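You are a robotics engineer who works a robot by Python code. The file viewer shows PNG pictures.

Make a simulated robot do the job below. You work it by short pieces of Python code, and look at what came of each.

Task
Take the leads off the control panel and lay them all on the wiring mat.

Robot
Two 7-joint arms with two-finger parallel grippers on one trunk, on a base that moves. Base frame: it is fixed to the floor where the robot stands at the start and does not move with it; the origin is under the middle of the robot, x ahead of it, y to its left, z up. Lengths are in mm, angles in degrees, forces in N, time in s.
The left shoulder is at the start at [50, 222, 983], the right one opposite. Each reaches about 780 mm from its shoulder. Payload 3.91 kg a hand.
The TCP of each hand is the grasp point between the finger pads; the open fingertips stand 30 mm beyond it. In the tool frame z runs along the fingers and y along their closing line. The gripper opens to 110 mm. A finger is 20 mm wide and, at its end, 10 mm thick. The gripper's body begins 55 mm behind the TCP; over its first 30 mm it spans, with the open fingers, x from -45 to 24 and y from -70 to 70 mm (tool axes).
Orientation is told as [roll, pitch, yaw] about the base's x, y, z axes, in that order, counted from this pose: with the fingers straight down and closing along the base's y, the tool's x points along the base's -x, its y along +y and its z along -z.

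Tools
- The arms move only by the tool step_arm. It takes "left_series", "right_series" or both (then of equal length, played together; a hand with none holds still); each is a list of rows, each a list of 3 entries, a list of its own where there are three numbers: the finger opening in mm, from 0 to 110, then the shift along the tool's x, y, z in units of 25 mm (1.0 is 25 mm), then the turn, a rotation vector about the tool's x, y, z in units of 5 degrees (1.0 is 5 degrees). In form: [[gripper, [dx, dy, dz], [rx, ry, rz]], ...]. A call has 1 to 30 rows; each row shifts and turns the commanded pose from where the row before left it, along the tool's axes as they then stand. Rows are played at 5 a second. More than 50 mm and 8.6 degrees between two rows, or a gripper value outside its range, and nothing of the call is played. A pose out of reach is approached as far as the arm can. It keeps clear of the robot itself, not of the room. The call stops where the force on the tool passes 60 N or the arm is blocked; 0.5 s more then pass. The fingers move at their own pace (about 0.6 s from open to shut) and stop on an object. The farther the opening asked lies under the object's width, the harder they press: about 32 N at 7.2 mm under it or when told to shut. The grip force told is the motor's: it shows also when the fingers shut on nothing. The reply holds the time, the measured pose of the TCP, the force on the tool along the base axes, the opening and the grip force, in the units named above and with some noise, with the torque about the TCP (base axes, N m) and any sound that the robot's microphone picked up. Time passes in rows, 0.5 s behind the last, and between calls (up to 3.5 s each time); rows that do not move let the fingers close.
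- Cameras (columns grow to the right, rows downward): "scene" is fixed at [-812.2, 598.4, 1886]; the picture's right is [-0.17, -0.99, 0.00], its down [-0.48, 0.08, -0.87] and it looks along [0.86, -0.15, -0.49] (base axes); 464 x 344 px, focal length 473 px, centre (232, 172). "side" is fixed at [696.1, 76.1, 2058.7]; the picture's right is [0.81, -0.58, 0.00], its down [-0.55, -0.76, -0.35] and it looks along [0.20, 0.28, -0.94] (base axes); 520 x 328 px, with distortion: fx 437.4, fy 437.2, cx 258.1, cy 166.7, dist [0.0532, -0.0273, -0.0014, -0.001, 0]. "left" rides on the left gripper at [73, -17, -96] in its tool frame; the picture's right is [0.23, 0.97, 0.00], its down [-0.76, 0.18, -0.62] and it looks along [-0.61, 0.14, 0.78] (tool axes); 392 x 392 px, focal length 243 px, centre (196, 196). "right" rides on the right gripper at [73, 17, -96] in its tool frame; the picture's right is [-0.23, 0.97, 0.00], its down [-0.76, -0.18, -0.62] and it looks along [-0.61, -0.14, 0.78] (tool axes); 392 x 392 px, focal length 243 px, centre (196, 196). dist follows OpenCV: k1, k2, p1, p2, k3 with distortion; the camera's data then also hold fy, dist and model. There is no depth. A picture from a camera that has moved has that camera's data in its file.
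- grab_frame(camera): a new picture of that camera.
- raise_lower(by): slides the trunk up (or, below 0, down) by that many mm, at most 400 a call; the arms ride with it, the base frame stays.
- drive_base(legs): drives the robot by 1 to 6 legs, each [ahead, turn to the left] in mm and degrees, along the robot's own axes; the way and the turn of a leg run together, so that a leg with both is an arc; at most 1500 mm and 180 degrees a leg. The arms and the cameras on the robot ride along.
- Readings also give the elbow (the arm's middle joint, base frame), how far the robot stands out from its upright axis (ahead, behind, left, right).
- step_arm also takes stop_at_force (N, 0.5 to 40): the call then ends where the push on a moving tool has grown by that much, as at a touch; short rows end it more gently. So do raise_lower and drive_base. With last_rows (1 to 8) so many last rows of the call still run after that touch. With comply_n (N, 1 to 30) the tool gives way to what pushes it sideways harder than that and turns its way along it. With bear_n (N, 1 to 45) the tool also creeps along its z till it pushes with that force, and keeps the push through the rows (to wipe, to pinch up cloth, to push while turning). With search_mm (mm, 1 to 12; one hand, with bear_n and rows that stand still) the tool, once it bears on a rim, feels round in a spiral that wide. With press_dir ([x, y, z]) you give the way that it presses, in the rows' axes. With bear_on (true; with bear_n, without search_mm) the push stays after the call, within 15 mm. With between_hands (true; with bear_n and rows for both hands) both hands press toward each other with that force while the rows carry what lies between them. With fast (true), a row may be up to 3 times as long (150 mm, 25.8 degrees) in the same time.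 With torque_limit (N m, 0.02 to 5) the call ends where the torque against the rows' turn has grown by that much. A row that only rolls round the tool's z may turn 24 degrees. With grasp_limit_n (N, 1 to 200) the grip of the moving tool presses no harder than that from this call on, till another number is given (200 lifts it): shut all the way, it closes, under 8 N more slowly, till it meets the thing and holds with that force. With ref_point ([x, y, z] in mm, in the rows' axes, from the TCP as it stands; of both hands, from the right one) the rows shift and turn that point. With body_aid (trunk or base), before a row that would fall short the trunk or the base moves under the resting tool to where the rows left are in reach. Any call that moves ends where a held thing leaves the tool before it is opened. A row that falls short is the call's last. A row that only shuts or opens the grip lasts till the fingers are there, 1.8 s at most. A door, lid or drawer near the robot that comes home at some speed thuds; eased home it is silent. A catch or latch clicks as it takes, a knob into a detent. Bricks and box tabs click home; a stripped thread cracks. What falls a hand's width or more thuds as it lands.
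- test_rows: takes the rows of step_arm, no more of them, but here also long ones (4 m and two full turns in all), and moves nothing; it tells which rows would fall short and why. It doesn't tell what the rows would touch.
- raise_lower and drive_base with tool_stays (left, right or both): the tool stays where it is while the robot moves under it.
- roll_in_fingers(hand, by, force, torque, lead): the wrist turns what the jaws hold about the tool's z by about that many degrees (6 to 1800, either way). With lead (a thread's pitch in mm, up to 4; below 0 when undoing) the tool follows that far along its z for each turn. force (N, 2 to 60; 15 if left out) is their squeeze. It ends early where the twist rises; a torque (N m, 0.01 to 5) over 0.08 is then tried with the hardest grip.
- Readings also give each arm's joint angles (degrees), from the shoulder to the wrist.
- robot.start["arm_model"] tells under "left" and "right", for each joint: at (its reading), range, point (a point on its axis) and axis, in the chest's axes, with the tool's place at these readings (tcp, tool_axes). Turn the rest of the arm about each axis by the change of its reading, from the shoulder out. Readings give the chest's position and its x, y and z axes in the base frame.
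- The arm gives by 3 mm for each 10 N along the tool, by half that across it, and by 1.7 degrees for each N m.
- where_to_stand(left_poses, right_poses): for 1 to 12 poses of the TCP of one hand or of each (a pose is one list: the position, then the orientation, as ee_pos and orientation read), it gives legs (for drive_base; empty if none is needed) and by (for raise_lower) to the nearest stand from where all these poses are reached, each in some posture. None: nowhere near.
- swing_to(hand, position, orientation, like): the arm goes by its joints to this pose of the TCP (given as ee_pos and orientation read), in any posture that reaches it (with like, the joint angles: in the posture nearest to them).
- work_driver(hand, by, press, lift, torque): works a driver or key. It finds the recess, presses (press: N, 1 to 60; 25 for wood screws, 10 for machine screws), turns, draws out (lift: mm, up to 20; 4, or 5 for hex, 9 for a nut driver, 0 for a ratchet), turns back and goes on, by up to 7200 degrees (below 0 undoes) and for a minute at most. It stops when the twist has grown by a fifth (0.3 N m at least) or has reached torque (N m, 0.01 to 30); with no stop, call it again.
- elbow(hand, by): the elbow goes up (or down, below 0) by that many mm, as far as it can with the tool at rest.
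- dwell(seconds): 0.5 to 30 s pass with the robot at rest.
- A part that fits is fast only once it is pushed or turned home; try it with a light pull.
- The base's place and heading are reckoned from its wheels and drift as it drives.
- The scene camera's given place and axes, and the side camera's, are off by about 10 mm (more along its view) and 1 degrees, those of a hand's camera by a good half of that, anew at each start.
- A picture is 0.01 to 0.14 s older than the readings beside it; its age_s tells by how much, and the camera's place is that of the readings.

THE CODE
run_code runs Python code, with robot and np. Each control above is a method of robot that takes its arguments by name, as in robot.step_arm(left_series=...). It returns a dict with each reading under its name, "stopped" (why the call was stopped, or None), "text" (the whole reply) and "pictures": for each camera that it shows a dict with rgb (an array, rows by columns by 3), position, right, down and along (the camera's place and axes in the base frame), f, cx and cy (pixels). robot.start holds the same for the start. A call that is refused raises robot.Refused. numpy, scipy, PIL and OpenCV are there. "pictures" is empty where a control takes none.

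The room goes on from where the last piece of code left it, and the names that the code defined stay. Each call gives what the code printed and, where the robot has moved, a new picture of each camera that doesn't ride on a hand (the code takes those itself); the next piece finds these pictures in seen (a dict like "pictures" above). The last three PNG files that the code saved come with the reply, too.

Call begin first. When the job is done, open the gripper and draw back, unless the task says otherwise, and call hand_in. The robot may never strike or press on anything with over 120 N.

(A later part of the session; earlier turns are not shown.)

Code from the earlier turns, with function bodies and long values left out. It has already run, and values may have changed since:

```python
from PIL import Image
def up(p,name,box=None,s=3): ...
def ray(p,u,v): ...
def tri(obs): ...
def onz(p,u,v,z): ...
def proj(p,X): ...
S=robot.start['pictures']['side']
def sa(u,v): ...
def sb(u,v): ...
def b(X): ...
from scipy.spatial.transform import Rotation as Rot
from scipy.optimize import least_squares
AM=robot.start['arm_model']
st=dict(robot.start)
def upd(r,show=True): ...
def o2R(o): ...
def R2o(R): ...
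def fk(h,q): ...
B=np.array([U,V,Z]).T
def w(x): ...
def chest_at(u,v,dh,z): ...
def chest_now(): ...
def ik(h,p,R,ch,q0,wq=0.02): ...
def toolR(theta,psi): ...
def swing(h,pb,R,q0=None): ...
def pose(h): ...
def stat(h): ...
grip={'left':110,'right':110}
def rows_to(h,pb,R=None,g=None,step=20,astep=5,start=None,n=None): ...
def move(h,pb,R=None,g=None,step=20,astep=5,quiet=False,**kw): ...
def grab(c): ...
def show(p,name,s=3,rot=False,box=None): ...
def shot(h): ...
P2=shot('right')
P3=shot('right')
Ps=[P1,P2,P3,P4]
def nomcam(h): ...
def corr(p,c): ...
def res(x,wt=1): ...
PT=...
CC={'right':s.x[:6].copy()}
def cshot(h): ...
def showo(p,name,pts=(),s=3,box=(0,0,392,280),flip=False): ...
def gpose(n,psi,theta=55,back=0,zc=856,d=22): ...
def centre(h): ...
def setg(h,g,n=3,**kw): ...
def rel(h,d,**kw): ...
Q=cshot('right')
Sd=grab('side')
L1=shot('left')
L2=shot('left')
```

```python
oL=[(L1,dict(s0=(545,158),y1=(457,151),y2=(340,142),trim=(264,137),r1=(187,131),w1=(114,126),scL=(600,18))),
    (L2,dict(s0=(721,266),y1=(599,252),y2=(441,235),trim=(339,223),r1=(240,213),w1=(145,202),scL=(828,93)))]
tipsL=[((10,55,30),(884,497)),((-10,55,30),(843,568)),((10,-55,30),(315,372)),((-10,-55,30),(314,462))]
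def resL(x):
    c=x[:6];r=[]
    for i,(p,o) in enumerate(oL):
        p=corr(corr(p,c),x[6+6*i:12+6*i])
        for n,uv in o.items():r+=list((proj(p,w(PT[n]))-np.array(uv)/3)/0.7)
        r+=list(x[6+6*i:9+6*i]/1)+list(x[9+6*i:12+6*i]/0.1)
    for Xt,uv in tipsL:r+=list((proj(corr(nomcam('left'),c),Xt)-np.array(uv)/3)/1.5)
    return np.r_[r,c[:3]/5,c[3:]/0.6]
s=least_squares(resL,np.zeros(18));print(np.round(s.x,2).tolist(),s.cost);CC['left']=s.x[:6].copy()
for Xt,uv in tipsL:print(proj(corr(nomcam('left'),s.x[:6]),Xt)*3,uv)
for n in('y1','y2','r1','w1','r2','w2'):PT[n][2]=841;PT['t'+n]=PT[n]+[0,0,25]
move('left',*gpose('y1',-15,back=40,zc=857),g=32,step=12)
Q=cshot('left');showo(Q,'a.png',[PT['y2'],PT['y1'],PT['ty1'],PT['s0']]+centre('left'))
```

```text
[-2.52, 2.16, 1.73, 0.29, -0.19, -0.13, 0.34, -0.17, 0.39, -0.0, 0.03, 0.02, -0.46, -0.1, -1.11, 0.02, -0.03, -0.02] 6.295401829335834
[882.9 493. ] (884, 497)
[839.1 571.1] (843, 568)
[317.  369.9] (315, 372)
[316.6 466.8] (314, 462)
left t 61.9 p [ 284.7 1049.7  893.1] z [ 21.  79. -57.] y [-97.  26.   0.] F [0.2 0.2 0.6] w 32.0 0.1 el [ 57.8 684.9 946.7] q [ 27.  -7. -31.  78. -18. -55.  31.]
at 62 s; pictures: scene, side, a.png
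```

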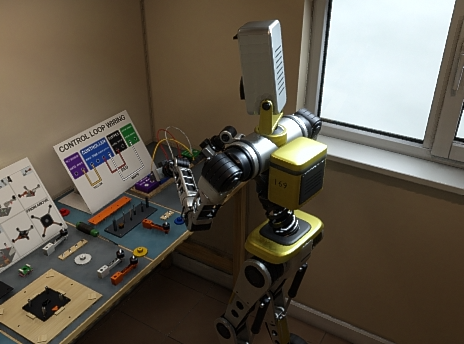

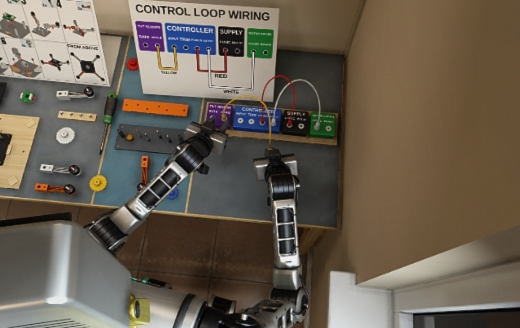

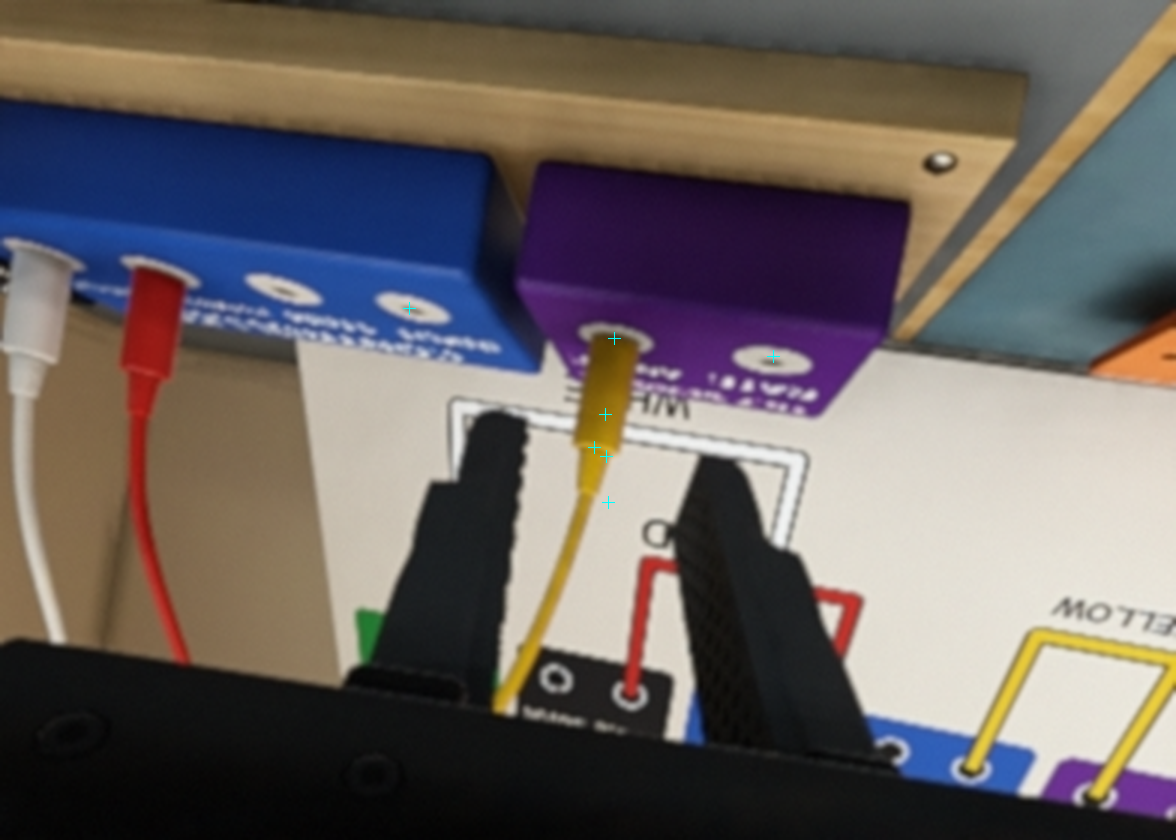

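```python
move('left',*gpose('y1',-15,zc=857),step=6,stop_at_force=6)
Q=cshot('left');showo(Q,'a.png',[PT['y2'],PT['y1'],PT['ty1'],PT['s0']]+centre('left')[:1])
```

```text
left t 63.9 p [ 294.5 1081.8  868.9] z [ 21.  79. -57.] y [-97.  26.   0.] F [ 0.  -0.5  0.3] w 32.0 0.1 el [ 75.8 705.3 967.3] q [ 32.  -9. -29.  64. -19. -47.  33.]
at 64 s; pictures: scene, side, a.png
```

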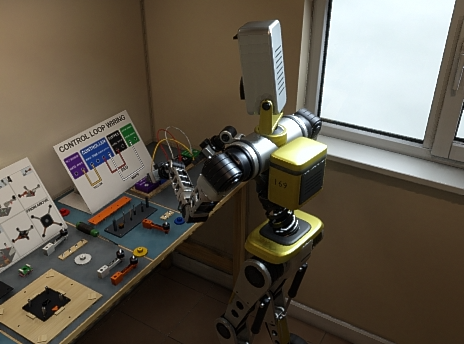

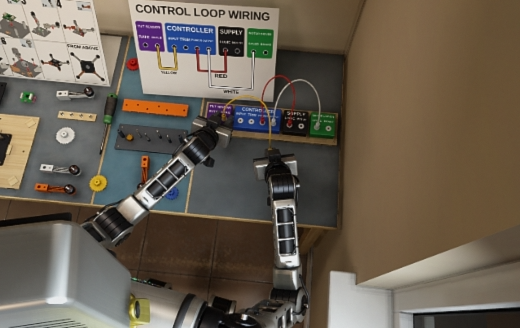

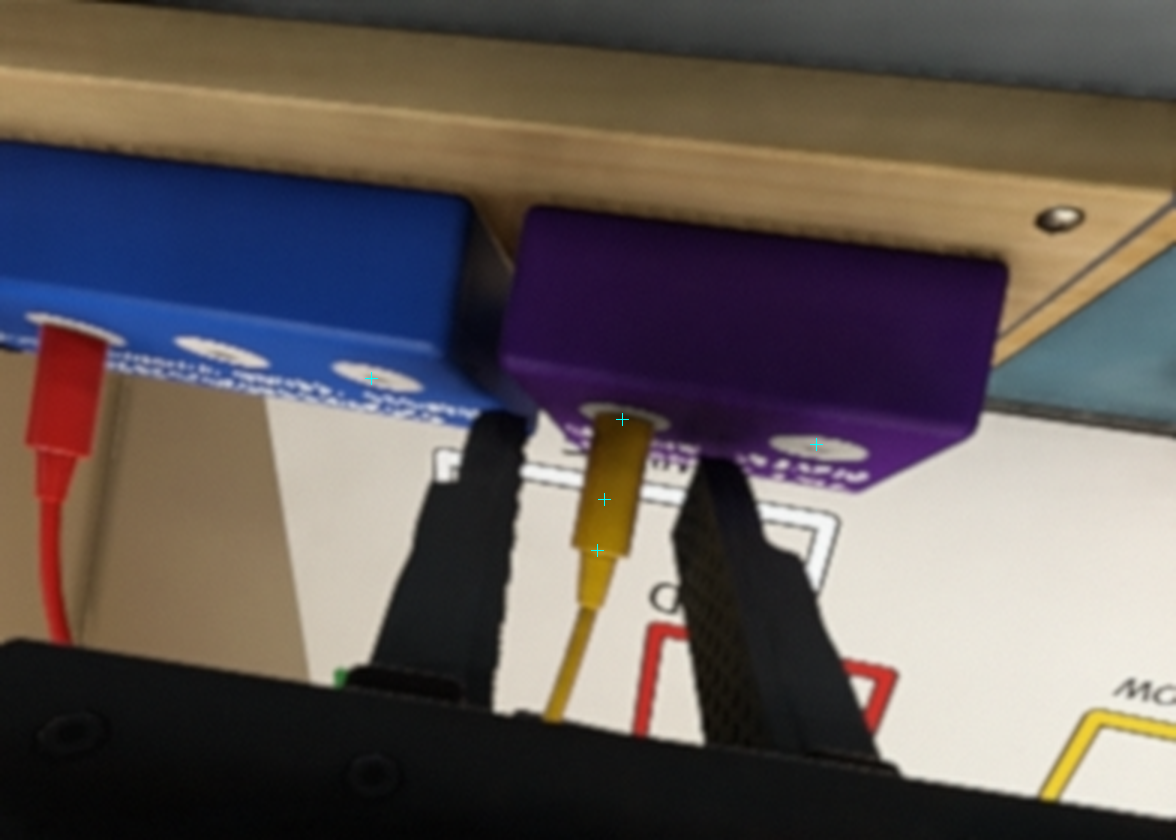

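```python
def pull(h):
    setg(h,0)
    if not 8<st[h+'_gripper_width']<14: print('odd grip');return
    r=rel(h,[0,0,36],step=3,stop_at_force=25)
    return r
pull('left')
Q=cshot('left');showo(Q,'a.png')
# side camera refinement
so={'s0':(213,340),'y2':(352,352),'trim':(406,357),'motor':(655,380),'brake':(792,392),'scL':(179,402)}
def sres(c):
    p=corr(S,c);r=[]
    for n,uv in so.items():r+=list((proj(p,w(PT[n]))-(np.array(uv)/5+[170,50]))/0.3)
    return np.r_[r,c[:2]/10,c[2]/25,c[3:]/1]
s=least_squares(sres,np.zeros(6));print(s.x,s.cost);CS=s.x;S2=corr(S,CS)
for n,uv in {'matFL':(187.3,212),'matFR':(336.5,227),'matBR':(344,55),'matL_mid':(203,101),'boardFL':(203,134),'boardFR':(337,145)}.items():print(n,b(onz(S2,*uv,800)))
print('mat edges by hand cam',[b(onz(corr(P2,CC['right']),u/3,v/3,800)) for u,v in((0,116),(165,232),(168,208),(870,0))])
print([b(onz(corr(P3,CC['right']),u/3,v/3,800)) for u,v in((963,0),(878,235))])
# arch tops
for n,a,(i,uv) in(('y',(335,393),(0,(765,598))),('r',(548,378),(0,(550,622))),('w',(650,398),(0,(445,622)))):
    X,e=tri([(S2,170+a[0]/5,a[1]/5),(corr(Ps[i],CC['right']),uv[0]/3,uv[1]/3)]);print(n,b(X),e)
```

```text
left t 64.9 p [ 294.8 1081.9  869. ] z [ 21.  79. -57.] y [-97.  26.   1.] F [-1.8  0.2  1. ] w 10.4 31.9 el [ 75.8 705.3 967.3] q [ 33.  -9. -29.  64. -19. -47.  33.]
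>> heard: pop
left t 67.7 p [ 294.7 1082.6  904.8] z [ 21.  79. -57.] y [-97.  26.  -0.] F [-0.3 -0.8  0. ] w 10.4 31.8 el [ 75.9 707.3 970.2] q [ 34.  -9. -29.  69. -16. -53.  30.]
[-0.   0.7  2.  -0.5 -0.4 -0.8] 1.5017512202277297
matFL [227.7 805.1 800. ]
matFR [665.9 810.3 800. ]
matBR [ 658.7 1397.2  800. ]
matL_mid [ 216.3 1173.2  800. ]
boardFL [ 234.2 1058.4  800. ]
boardFR [ 653.7 1068.6  800. ]
mat edges by hand cam [array([ 664.3, 1017.9,  800. ]), array([ 660.2, 1075.5,  800. ]), array([ 650.8, 1065.4,  800. ]), array([ 421.5, 1061. ,  800. ])]
[array([ 220.4, 1076. ,  800. ]), array([ 216.3, 1191.9,  800. ])]
y [ 344.5 1144.8 1006.2] [4.3 4.3]
r [ 457.6 1171.3  998.7] [2.2 2.2]
w [ 515.2 1170.4  989.4] [2.3 2.3]
at 68 s; pictures: scene, side, a.png
```

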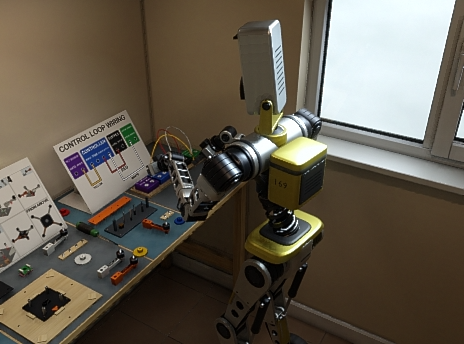

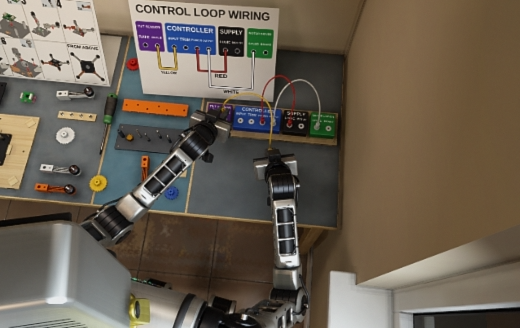

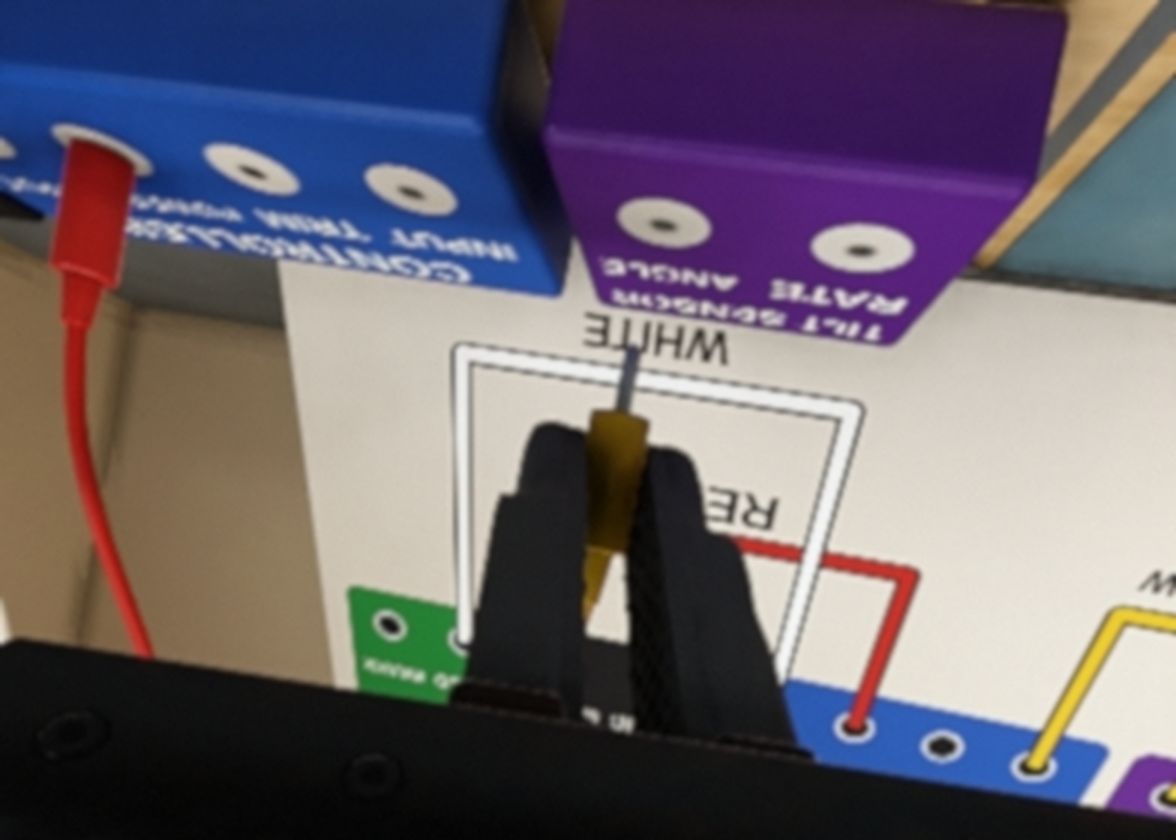

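```python
def lpose(u,v,z,theta,psi,d=22):
    R=toolR(theta,psi);return np.array([u,v,z])-d*(B.T@R[:,2]),R
for cz in(1203,1238):
  c,CA=chest_now();c=c.copy();c[2]=cz
  for t in(0,-10):
    for v in(850,955):
        for h,u,ps in(('right',588,42),('left',278,-42)):
            pb,R=lpose(u,v,818,t,ps)
            q,e,el,wr=ik(h,w(pb),R,(c,CA),np.array(st[h+'_joint angles']))
            print(cz,t,v,h,np.round(q),round(e),el,wr)
```

```text
1203 0 850 right [  23.   37.  -20.   91.   42. -101.  -33.] 0 [619.7 566.2 987.6] [ 588.  850. 1030.]
1203 0 850 left [  25.   -8.  -39.   87.   11. -111.    9.] 0 [ 66.3 673.3 944.7] [ 278.1  850.1 1030. ]
1203 0 955 right [ 44.  23. -24.  59.  33. -96. -43.] 0 [ 570.9  667.1 1016.8] [ 588.  955. 1030.]
1203 0 955 left [  40.  -14.  -26.   59.    7. -101.   -4.] 0 [101.5 729.1 996.4] [ 278.1  955.1 1030. ]
1203 -10 850 right [  29.   33.  -26.   86.   36. -109.  -32.] 0 [607.4 594.4 990.4] [ 563.4  877.4 1026.8]
1203 -10 850 left [  38.   -5.  -50.   75.   29. -113.   18.] 0 [ 62.2 725.6 977.2] [ 302.7  877.4 1026.8]
1203 -10 955 right [  50.   19.  -29.   50.   26. -100.  -43.] 0 [ 550.7  694.  1032.6] [ 563.4  982.4 1026.8]
1203 -10 955 left [  50.  -20.  -22.   39.    4. -102.   -5.] 0 [ 130.4  751.1 1038.9] [ 302.7  982.4 1026.8]
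1238 0 850 right [ 22.  35. -21.  87.  40. -96. -35.] 0 [ 612.   562.7 1014.8] [ 588.  850. 1030.]
1238 0 850 left [  22.  -10.  -37.   82.    5. -105.    5.] 0 [ 72.2 655.8 973.3] [ 278.1  850.1 1030. ]
1238 0 955 right [ 43.  21. -25.  53.  32. -90. -45.] 0 [ 561.9  668.  1046.3] [ 588.  955. 1030.]
1238 0 955 left [ 40. -15. -26.  53.   6. -94.  -4.] 0 [ 103.1  725.5 1029. ] [ 278.1  955.1 1030. ]
1238 -10 850 right [  27.   32.  -27.   82.   33. -103.  -33.] 0 [ 599.3  591.1 1017.3] [ 563.4  877.4 1026.8]
1238 -10 850 left [  28.  -14.  -35.   70.    6. -111.    4.] 0 [ 97.2 677.5 992.9] [ 302.7  877.4 1026.8]
1238 -10 955 right [ 50.  16. -28.  42.  25. -93. -45.] 0 [ 539.7  697.1 1064.2] [ 563.4  982.4 1026.8]
1238 -10 955 left [ 52. -21. -20.  29.   3. -93.  -6.] 0 [ 136.1  753.1 1081.5] [ 302.7  982.4 1026.8]
at 68 s; pictures: none, as the robot has not moved
```

```python
A=[];bb=[]
for i,uv in((0,(370,600)),(0,(385,740)),(1,(476,600)),(1,(495,730)),(3,(396,720)),(2,(262,740))):
    o,d=ray(corr(Ps[i],CC['right']),uv[0]/3,uv[1]/3);o=b(o);d=b(d);n=np.array([d[1],-d[0]]);n/=np.linalg.norm(n);A.append(n);bb.append(n@o[:2])
for p,uv in((S2,(346,52)),(S2,(355,25))):
    o,d=ray(p,*uv);o=b(o);d=b(d);n=np.array([d[1],-d[0]]);n/=np.linalg.norm(n);A.append(n);bb.append(n@o[:2])
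x=np.linalg.lstsq(np.array(A),np.array(bb),rcond=None)[0];print('corner',x,np.array(A)@x-bb)
print('sill',[b(onz(S2,*uv,1010)) for uv in((330,272),(355,274),(328,325))])
def ik2(h,p,R,ch,q0,eu):
    c,CA=ch;pl=CA.T@(p-c);Rl=CA.T@R;rg=np.array(AM[h]['range'])
    def f(q):
        a,Rr,P=fk(h,q)
        return np.r_[a-pl,Rot.from_matrix(Rr@Rl.T).as_rotvec()*300,0.05*(b(CA@P[3]+c)[0]-eu)]
    s=least_squares(f,np.clip(q0,rg[:,0]+3,rg[:,1]-3),bounds=(rg[:,0]+2,rg[:,1]-2),max_nfev=80)
    P=fk(h,s.x)[2]
    return s.x,np.linalg.norm(s.fun[:6]),b(CA@P[3]+c),b(CA@P[5]+c)
c,CA=chest_now();c=c.copy();c[2]=1235
for t in(0,-10):
    for v in(850,955):
        pb,R=lpose(588,v,818,t,42)
        for eu in(480,530):
            q,e,el,wr=ik2('right',w(pb),R,(c,CA),np.array(st['right_joint angles']),eu);print(t,v,np.round(q),round(e),el,wr)
```

```text
corner [ 664.8 1401.5] [ 0.7 -1.1 -1.6 -1.5 -0.1  1.   1.7  0.8]
sill [array([ 623.8,  653.3, 1010. ]), array([ 681.7,  655.5, 1010. ]), array([ 625.7,  537.3, 1010. ])]
0 850 [  19.    5.   14.   87.    0. -108.  -65.] 0 [480.  591.  962.4] [ 588.  850. 1030.]
0 850 [  18.   16.    2.   87.   15. -106.  -53.] 0 [530.  573.8 969.3] [ 588.  850. 1030.]
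0 955 [ 42.   2.  16.  54.  -9. -95. -65.] 0 [ 480.   687.4 1026.2] [ 588.  955. 1030.]
0 955 [ 41.  14.  -8.  54.  15. -94. -53.] 0 [ 530.   672.2 1029.1] [ 588.  955. 1030.]
-10 850 [  23.    5.    8.   82.   -8. -110.  -62.] 0 [480.  607.  969.5] [ 563.4  877.4 1026.8]
-10 850 [  22.   16.   -5.   82.    9. -110.  -50.] 0 [530.  594.9 977.7] [ 563.4  877.4 1026.8]
-10 955 [ 47.   2.  11.  43. -15. -95. -60.] 0 [ 480.   706.8 1047.5] [ 563.4  982.4 1026.8]
-10 955 [ 48.  14. -21.  43.  17. -95. -47.] 0 [ 530.   697.1 1055.6] [ 563.4  982.4 1026.8]
at 68 s; pictures: none, as the robot has not moved
```

```python
def move2(Lp,Rp,step=15,astep=4,**kw):
    n=max(len(rows_to('left',*Lp,step=step,astep=astep)),len(rows_to('right',*Rp,step=step,astep=astep)))
    a=rows_to('left',*Lp,n=n);c=rows_to('right',*Rp,n=n)
    for i in range(0,n,30):
        r=upd(robot.step_arm(left_series=a[i:i+30],right_series=c[i:i+30],**kw))
        if r['stopped']:break
    stat('left');stat('right');return r
def sideview(name='c.png'):
    p=corr(grab('side'),CS);show(p,name,5,box=(170,50,370,240));return p
upd(robot.raise_lower(by=30))
upd(robot.elbow(hand='right',by=-25));stat('right')
move2(lpose(290,1000,925,40,-20),lpose(490,950,925,35,20))
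move2(lpose(280,900,900,15,-35),lpose(530,890,900,15,35))
sideview()
```

```text
right t 69.8 p [455.8 967.3 945.1] z [-18.  68. -71.] y [-97. -26.   0.] F [-0.5  0.2 -0.4] w 10.5 32.1 el [497.  571.9 956.7] q [ 17.  10.  -8. 104.  22. -74. -11.]
left t 71.7 p [284.7 989.4 942.7] z [ 22.  60. -77.] y [-94.  34.   0.] F [ 0.   0.6 -0.1] w 10.3 31.8 el [ 66.3 677.1 976.9] q [ 26.  -8. -31.  91.  -7. -80.  21.]
right t 71.7 p [494.2 936.8 943.1] z [-19.  54. -82.] y [-94. -34.  -0.] F [-1.3  0.2 -0.8] w 10.5 32.0 el [535.8 575.5 969.9] q [ 19.  17.  -6. 104.  31. -87. -15.]
STOPPED stopped in row 8 (right hand): the arm was blocked (forearm on something outside); the commanded pose is now the measured one
left t 74.8 p [277.1 896.5 920.6] z [ 15.  23. -96.] y [-82.  57.   0.] F [0.1 0.3 0.3] w 10.3 32.1 el [ 65.6 669.2 973. ] q [  24.   -9.  -32.   96.    4. -105.    9.]
right t 74.8 p [519.2 885.6 916.7] z [-18.  22. -96.] y [-82. -57.   2.] F [0.3 0.1 0.2] w 10.5 32.2 el [559.1 578.4 979.3] q [  21.   22.   -7.  100.   36. -104.  -28.]
at 75 s; hardest press of base, trunk or arm so far: 81 N; pictures: scene, side, c.png
```

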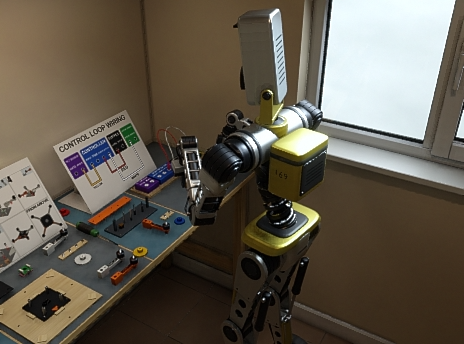

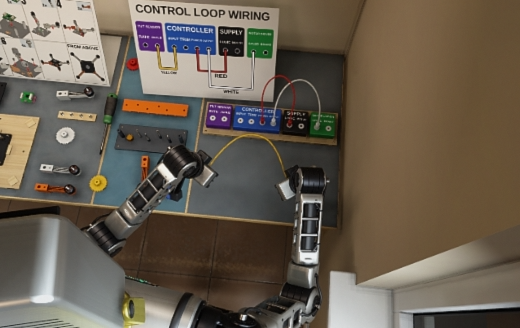

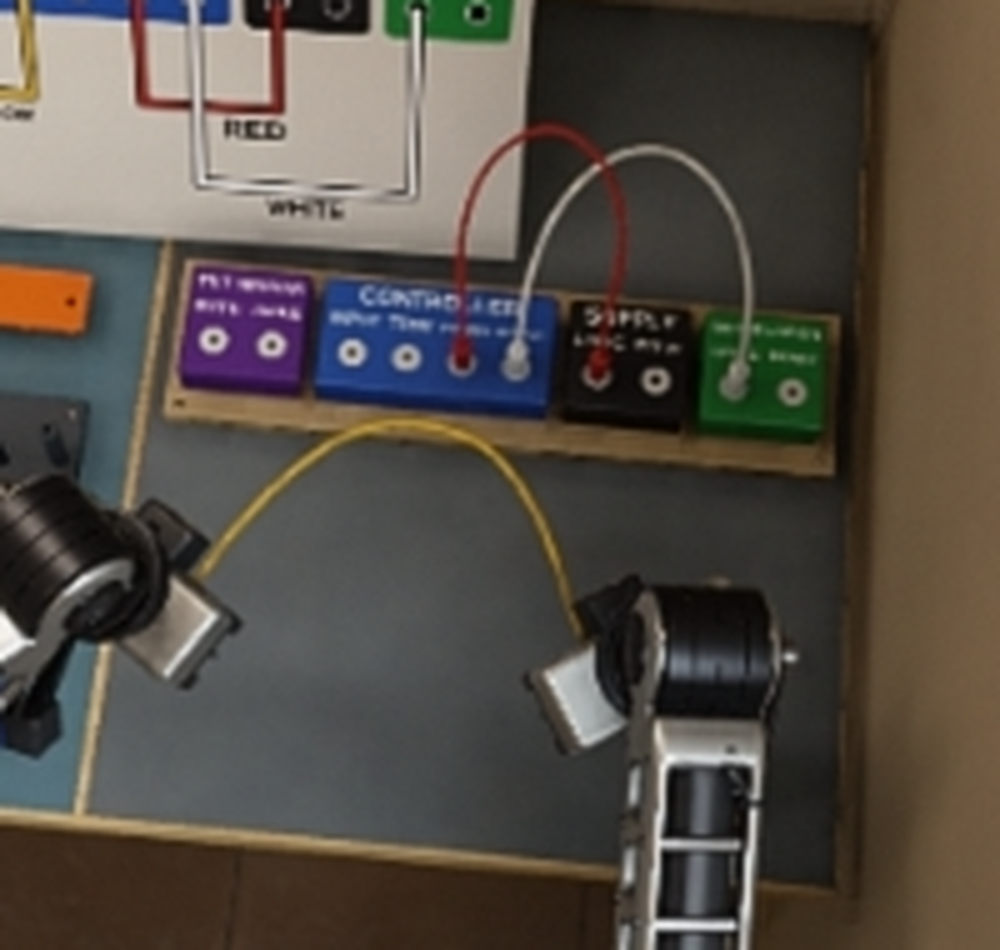

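```python
r=rel('right',[-20,0,0],step=5)
r=upd(robot.elbow(hand='right',by=-40));stat('right');print(r['text'])
p=grab('side');show(p,'a.png',5,box=(230,160,400,328))
```

```text
right t 76.0 p [498.8 885.9 917.6] z [-18.  22. -96.] y [-82. -57.   2.] F [0.5 0.4 0. ] w 10.5 31.9 el [549.4 581.1 983.5] q [  21.   21.   -9.  102.   35. -104.  -26.]
right t 77.0 p [498.7 886.1 917.9] z [-18.  22. -96.] y [-82. -57.   2.] F [ 1.   0.2 -1.5] w 10.5 32.0 el [493.4 591.2 962.3] q [  20.    8.    2.  102.   21. -110.  -38.]
time: 77.0
left_ee_pos: [801.0, 492.1, 919.8]
left_orientation: [0.2, -15.9, 14.0]
left_force: [-0.4, 0.1, -0.1]
left_moment: [-0.01, 0.0, 0.02]
left_gripper_width: 10.3
left_gripper_force: 32.1
left_joint angles: [24.3, -8.6, -32.4, 95.8, 4.1, -104.9, 9.0]
left_elbow: [491.8, 458.2, 975.9]
right_ee_pos: [960.1, 334.9, 917.9]
right_orientation: [1.4, -16.4, 83.3]
right_force: [0.9, -0.5, -1.5]
right_moment: [-0.02, -0.03, 0.01]
right_gripper_width: 10.5
right_gripper_force: 32.0
right_joint angles: [20.1, 8.2, 2.1, 101.5, 21.3, -110.2, -37.9]
right_elbow: [761.1, 117.2, 962.3]
right hand out of reach, approached as far as the arm can: row 1
trunk travel left (down, up): [-476.0, 7.0]
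robot x, y, heading: [460.9, 211.0, 40.5]
stands out: [506.0, 293.0, 293.0, 313.0]
chest position: [459.6, 212.0, 1233.7]
chest axes: [[0.7618, 0.6478, 0.0], [-0.6478, 0.7618, -0.0003], [-0.0001, 0.0002, 1.0]]
hardest press of base, trunk or arm so far: 81 N
stops so far: 1
at 77 s; hardest press of base, trunk or arm so far: 81 N; pictures: scene, side, a.png
```

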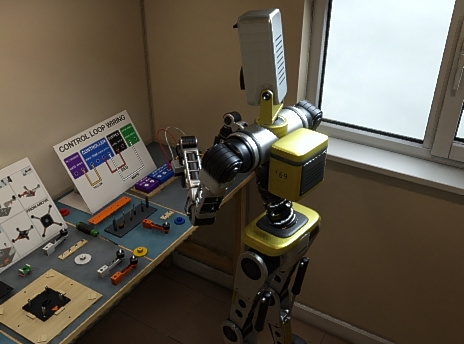

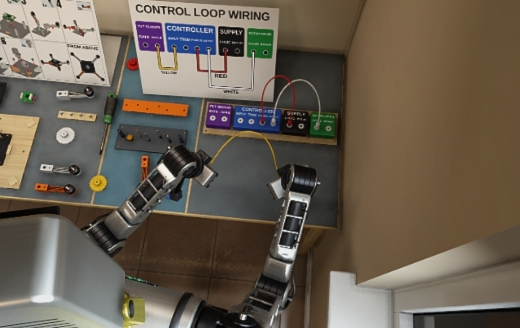

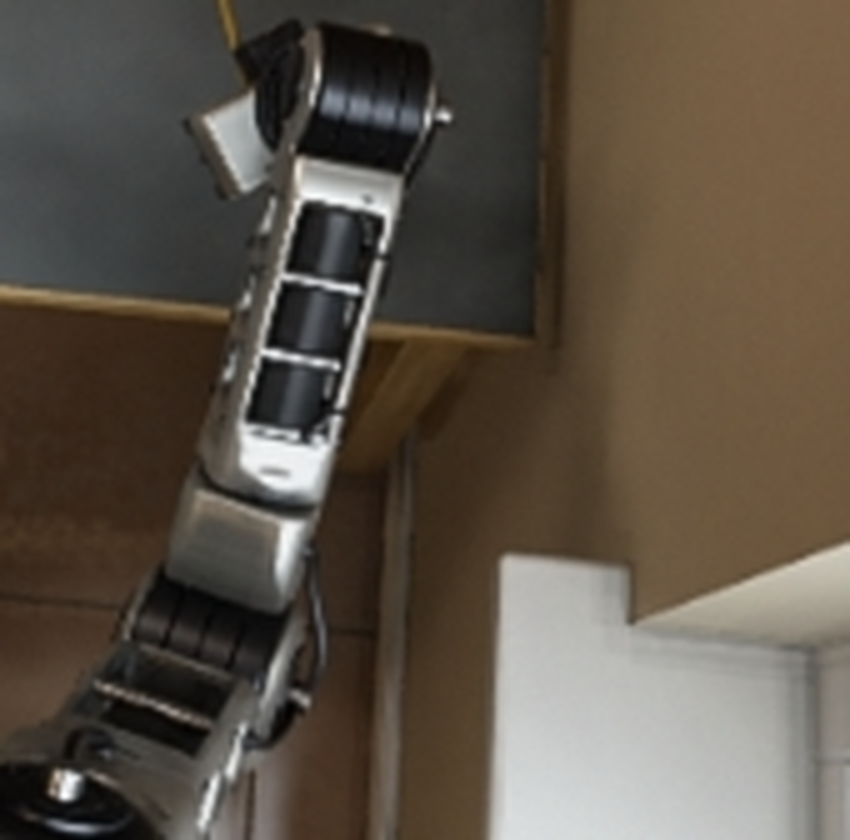

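```python
from scipy.spatial.transform import Slerp
def eu():return b(st['right_elbow'])[0]
def tuck():
    if eu()>505:
        e0=eu();upd(robot.elbow(hand='right',by=-30));print('  tuck',round(e0),'->',round(eu()))
    return eu()<530
def gmove(Lp=None,Rp=None,seg=22,aseg=6,step=11,astep=3,**kw):
    T={h:t for h,t in(('left',Lp),('right',Rp)) if t is not None};S0={h:pose(h) for h in T};n=1
    for h,(p,R) in T.items():
        n=max(n,int(np.ceil(np.linalg.norm(np.array(p)-S0[h][0])/seg)),int(np.ceil(np.degrees(Rot.from_matrix(S0[h][1].T@R).magnitude())/aseg)))
    for k in range(1,n+1):
        if not tuck():print('elbow too far out');break
        f=k/n;W={}
        for h,(p,R) in T.items():
            W[h]=(S0[h][0]+(np.array(p)-S0[h][0])*f,Slerp([0,1],Rot.from_matrix([S0[h][1],R]))(f).as_matrix())
        m=max(len(rows_to(h,*W[h],step=step,astep=astep)) for h in T)
        r=upd(robot.step_arm(**{h+'_series':rows_to(h,*W[h],n=m) for h in T},**kw))
        if 'out of reach' in r['text']:print([l for l in r['text'].split('\n') if 'out of reach' in l])
        if r['stopped']:break
    for h in T:stat(h)
    return r
gmove(lpose(272,860,850,0,-44),lpose(545,862,850,0,42),stop_at_force=10)
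sideview()
```

```text
tuck 513 -> 511
  tuck 521 -> 483
left t 83.5 p [272.7 860.7 871.2] z [  -1.    0. -100.] y [-72.  69.   1.] F [ 0.2 -0.2  0.6] w 10.3 32.5 el [ 76.7 670.6 977.1] q [  25.  -10.  -36.   86.    7. -111.    3.]
right t 83.5 p [544.5 861.4 871.6] z [  -0.   -0. -100.] y [-74. -67.   0.] F [-0.1  0.2 -0.2] w 10.5 31.9 el [495.  591.5 965.9] q [  21.    8.    2.   93.    8. -114.  -52.]
at 84 s; hardest press of base, trunk or arm so far: 81 N; pictures: scene, side, c.png
```

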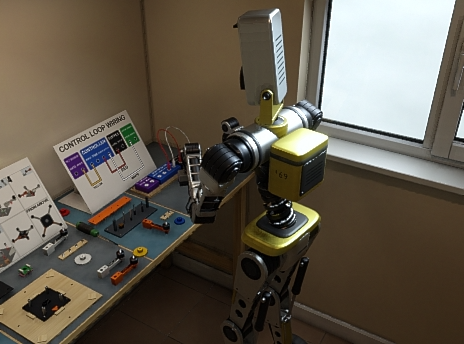

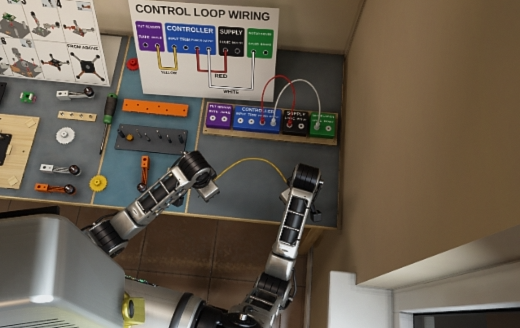

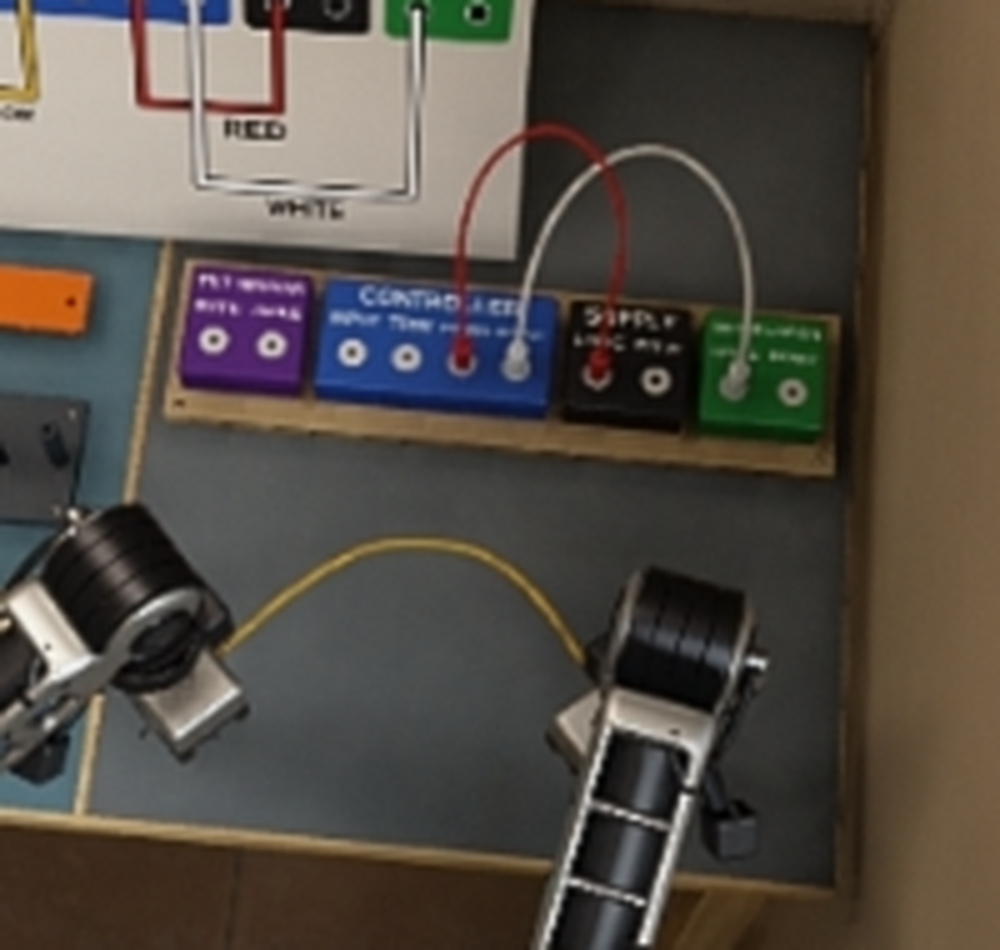

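```python
gmove(lpose(274,852,826,0,-46),lpose(574,856,826,0,46),stop_at_force=4)
sideview()
Q=cshot('left');showo(Q,'a.png');Q2=cshot('right');showo(Q2,'b.png')
```

```text
left t 86.2 p [274.7 851.4 847.9] z [  -0.   -0. -100.] y [-70.  72.  -0.] F [ 0.2 -0.6  0.1] w 10.3 31.8 el [ 70.3 660.3 968.1] q [  23.   -9.  -37.   84.    7. -108.    2.]
right t 86.2 p [572.5 855.8 847.6] z [   0.    0. -100.] y [-69. -72.  -0.] F [-0.1 -0.3  0.4] w 10.5 32.0 el [510.9 582.8 964.6] q [  19.   12.    3.   89.   10. -108.  -58.]
at 86 s; hardest press of base, trunk or arm so far: 81 N; pictures: scene, side, c.png, a.png, b.png
```

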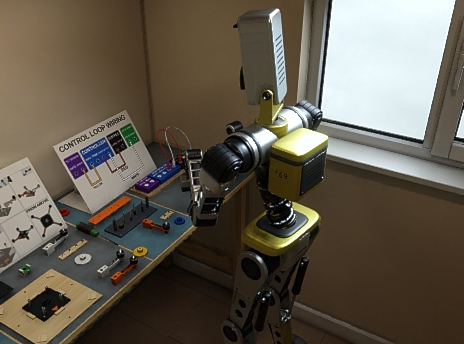

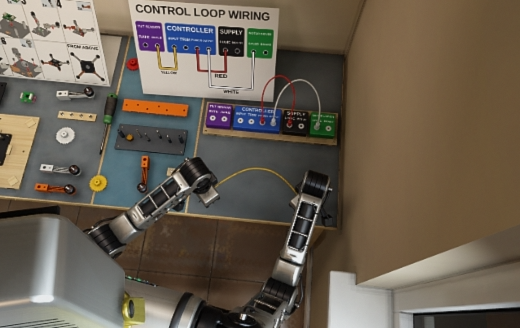

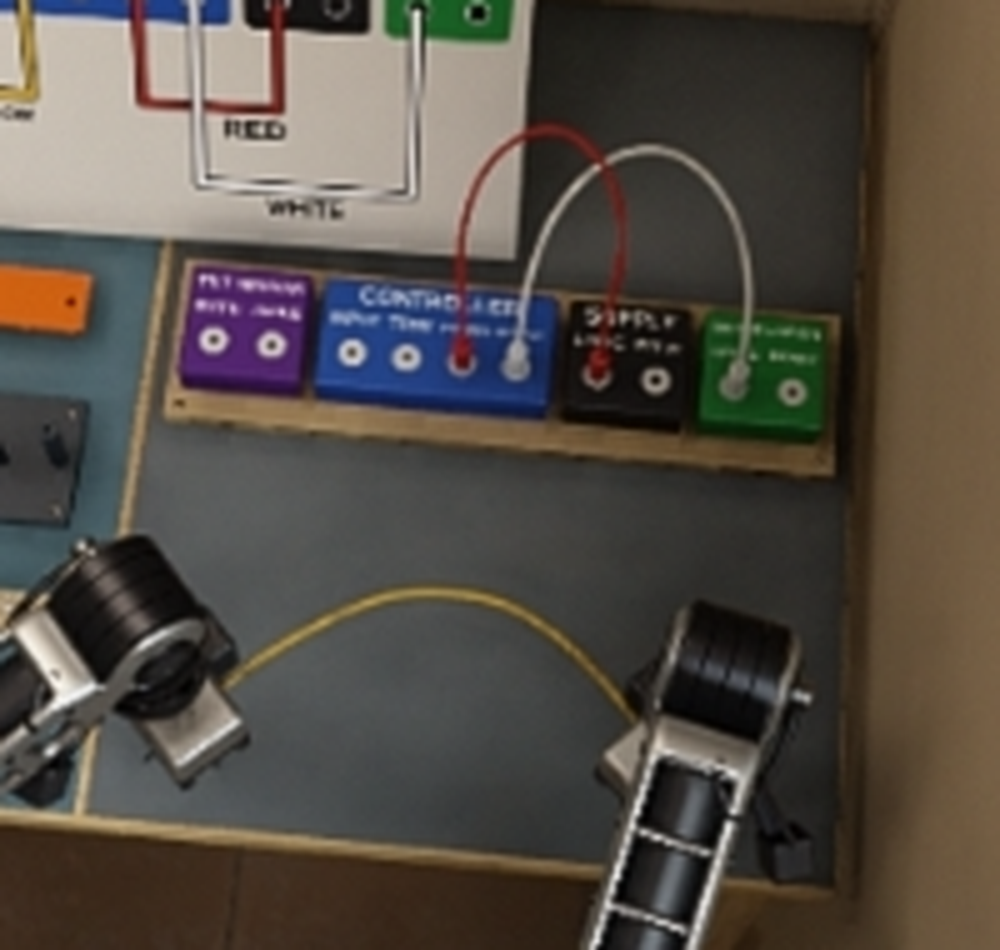

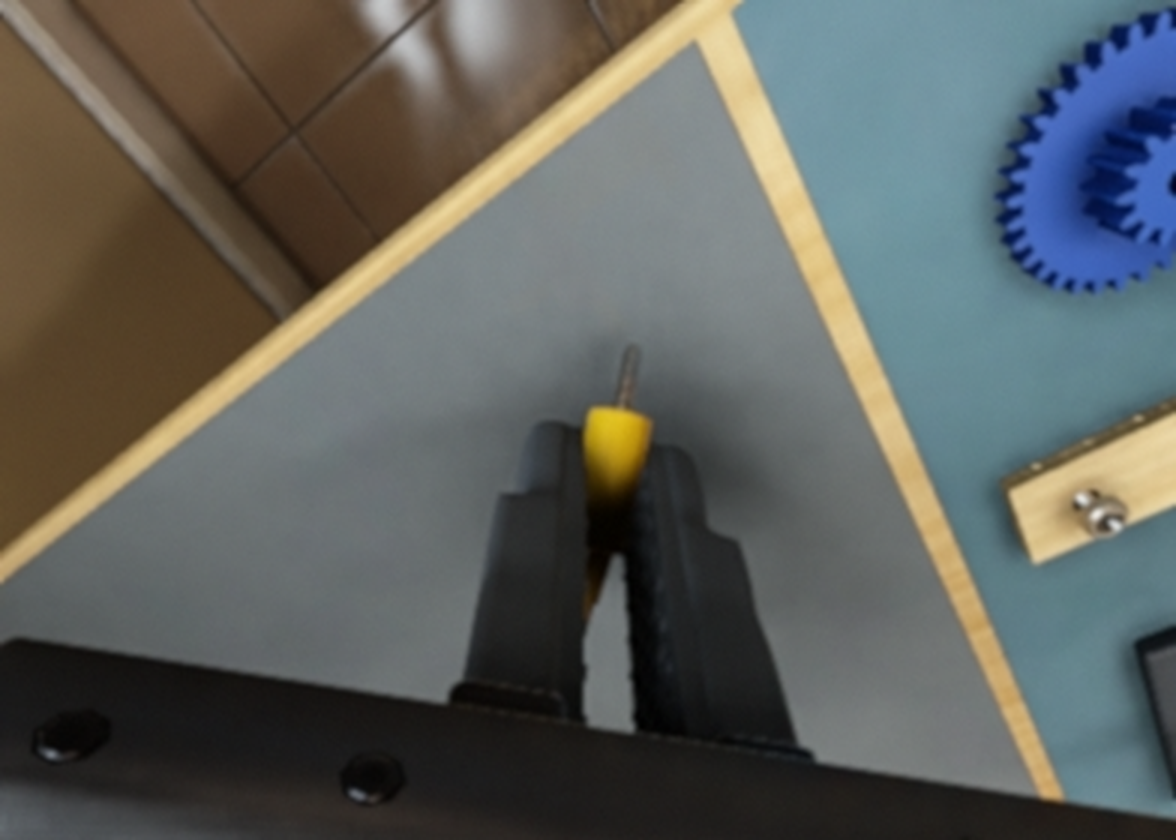

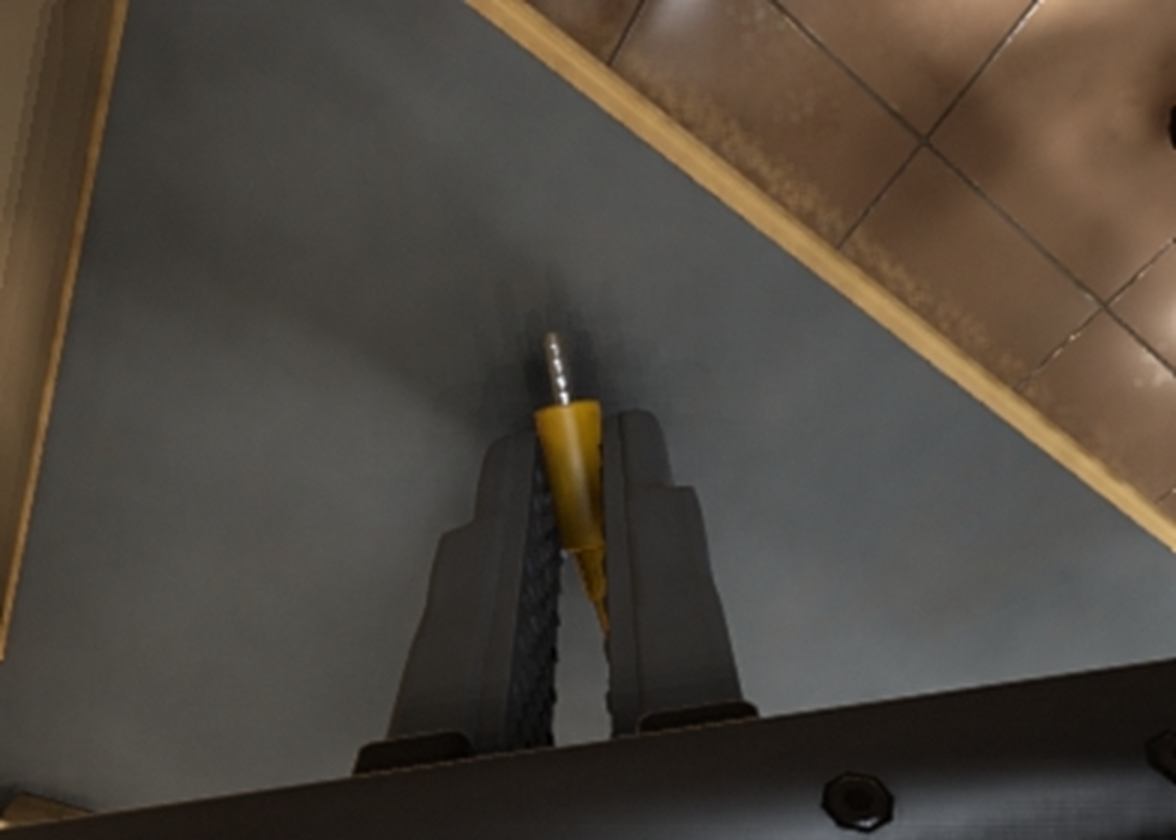

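```python
print([b(onz(Q,u/3,v/3,800)) for u,v in((695,42),(1040,795),(10,580))],[b(onz(Q2,u/3,v/3,800)) for u,v in((128,5),(10,620),(470,0),(1170,548))])
def down(h,zmin=832):
    p,R=pose(h);r=move(h,[p[0],p[1],zmin],step=1.5,stop_at_force=2);return r
tuck()
down('left');down('right')
```

```text
[array([225.4, 801.7, 800. ]), array([ 222. , 1036.3,  800. ]), array([421. , 805.1, 800. ])] [array([667.5, 835.9, 800. ]), array([665.4, 982.1, 800. ]), array([625.1, 807.1, 800. ]), array([441. , 805.3, 800. ])]
  tuck 511 -> 511
STOPPED stopped in row 8 (left hand): the force on the tool changed by as much as was asked; the commanded pose now lies on the row's line, as far along as the tool got
left t 88.9 p [274.9 851.3 838.7] z [  -0.   -0. -100.] y [-70.  72.  -0.] F [-0.6 -0.1 -0.4] w 10.3 32.1 el [ 57.4 668.9 969. ] q [  24.   -7.  -40.   83.   11. -105.    4.]
STOPPED stopped in row 8 (right hand): the force on the tool changed by as much as was asked; the commanded pose now lies on the row's line, as far along as the tool got
right t 91.0 p [570.8 856.9 839.3] z [   0.    0. -100.] y [-69. -72.  -0.] F [ 0.2 -0.4  0.1] w 10.5 32.8 el [512.3 581.8 964.2] q [  18.   12.    3.   88.   10. -107.  -58.]
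at 91 s; hardest press of base, trunk or arm so far: 81 N; pictures: scene, side
```

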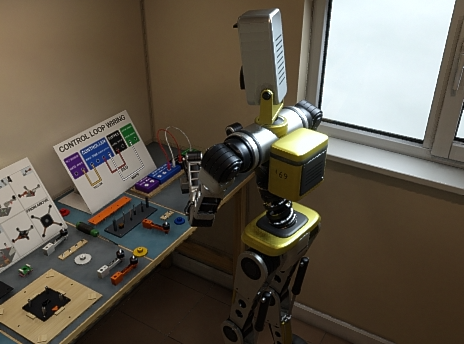

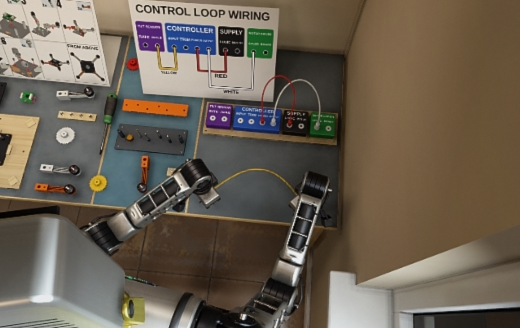

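```python
def two(a,c,name):
    im=np.hstack([a['rgb'][:280],c['rgb'][:280]]);Image.fromarray(im).resize((1568,560),Image.LANCZOS).save(name)
setg('left',16,n=4)
A1=cshot('left')
setg('right',16,n=4)
A2=cshot('right');two(A1,A2,'a.png')
sideview()
```

```text
left t 92.6 p [274.9 851.3 838.8] z [  -0.   -0. -100.] y [-70.  72.  -0.] F [-0.2 -0.6 -0.5] w 16.3 0.1 el [ 57.4 668.9 969. ] q [  24.   -7.  -40.   83.   11. -105.    4.]
right t 93.8 p [572.3 855.  840.4] z [   0.    0. -100.] y [-69. -72.  -0.] F [-0.3  0.4 -0.1] w 16.4 0.1 el [507.4 586.7 962. ] q [  18.   12.    3.   88.   10. -107.  -58.]
at 94 s; hardest press of base, trunk or arm so far: 81 N; pictures: scene, side, a.png, c.png
```

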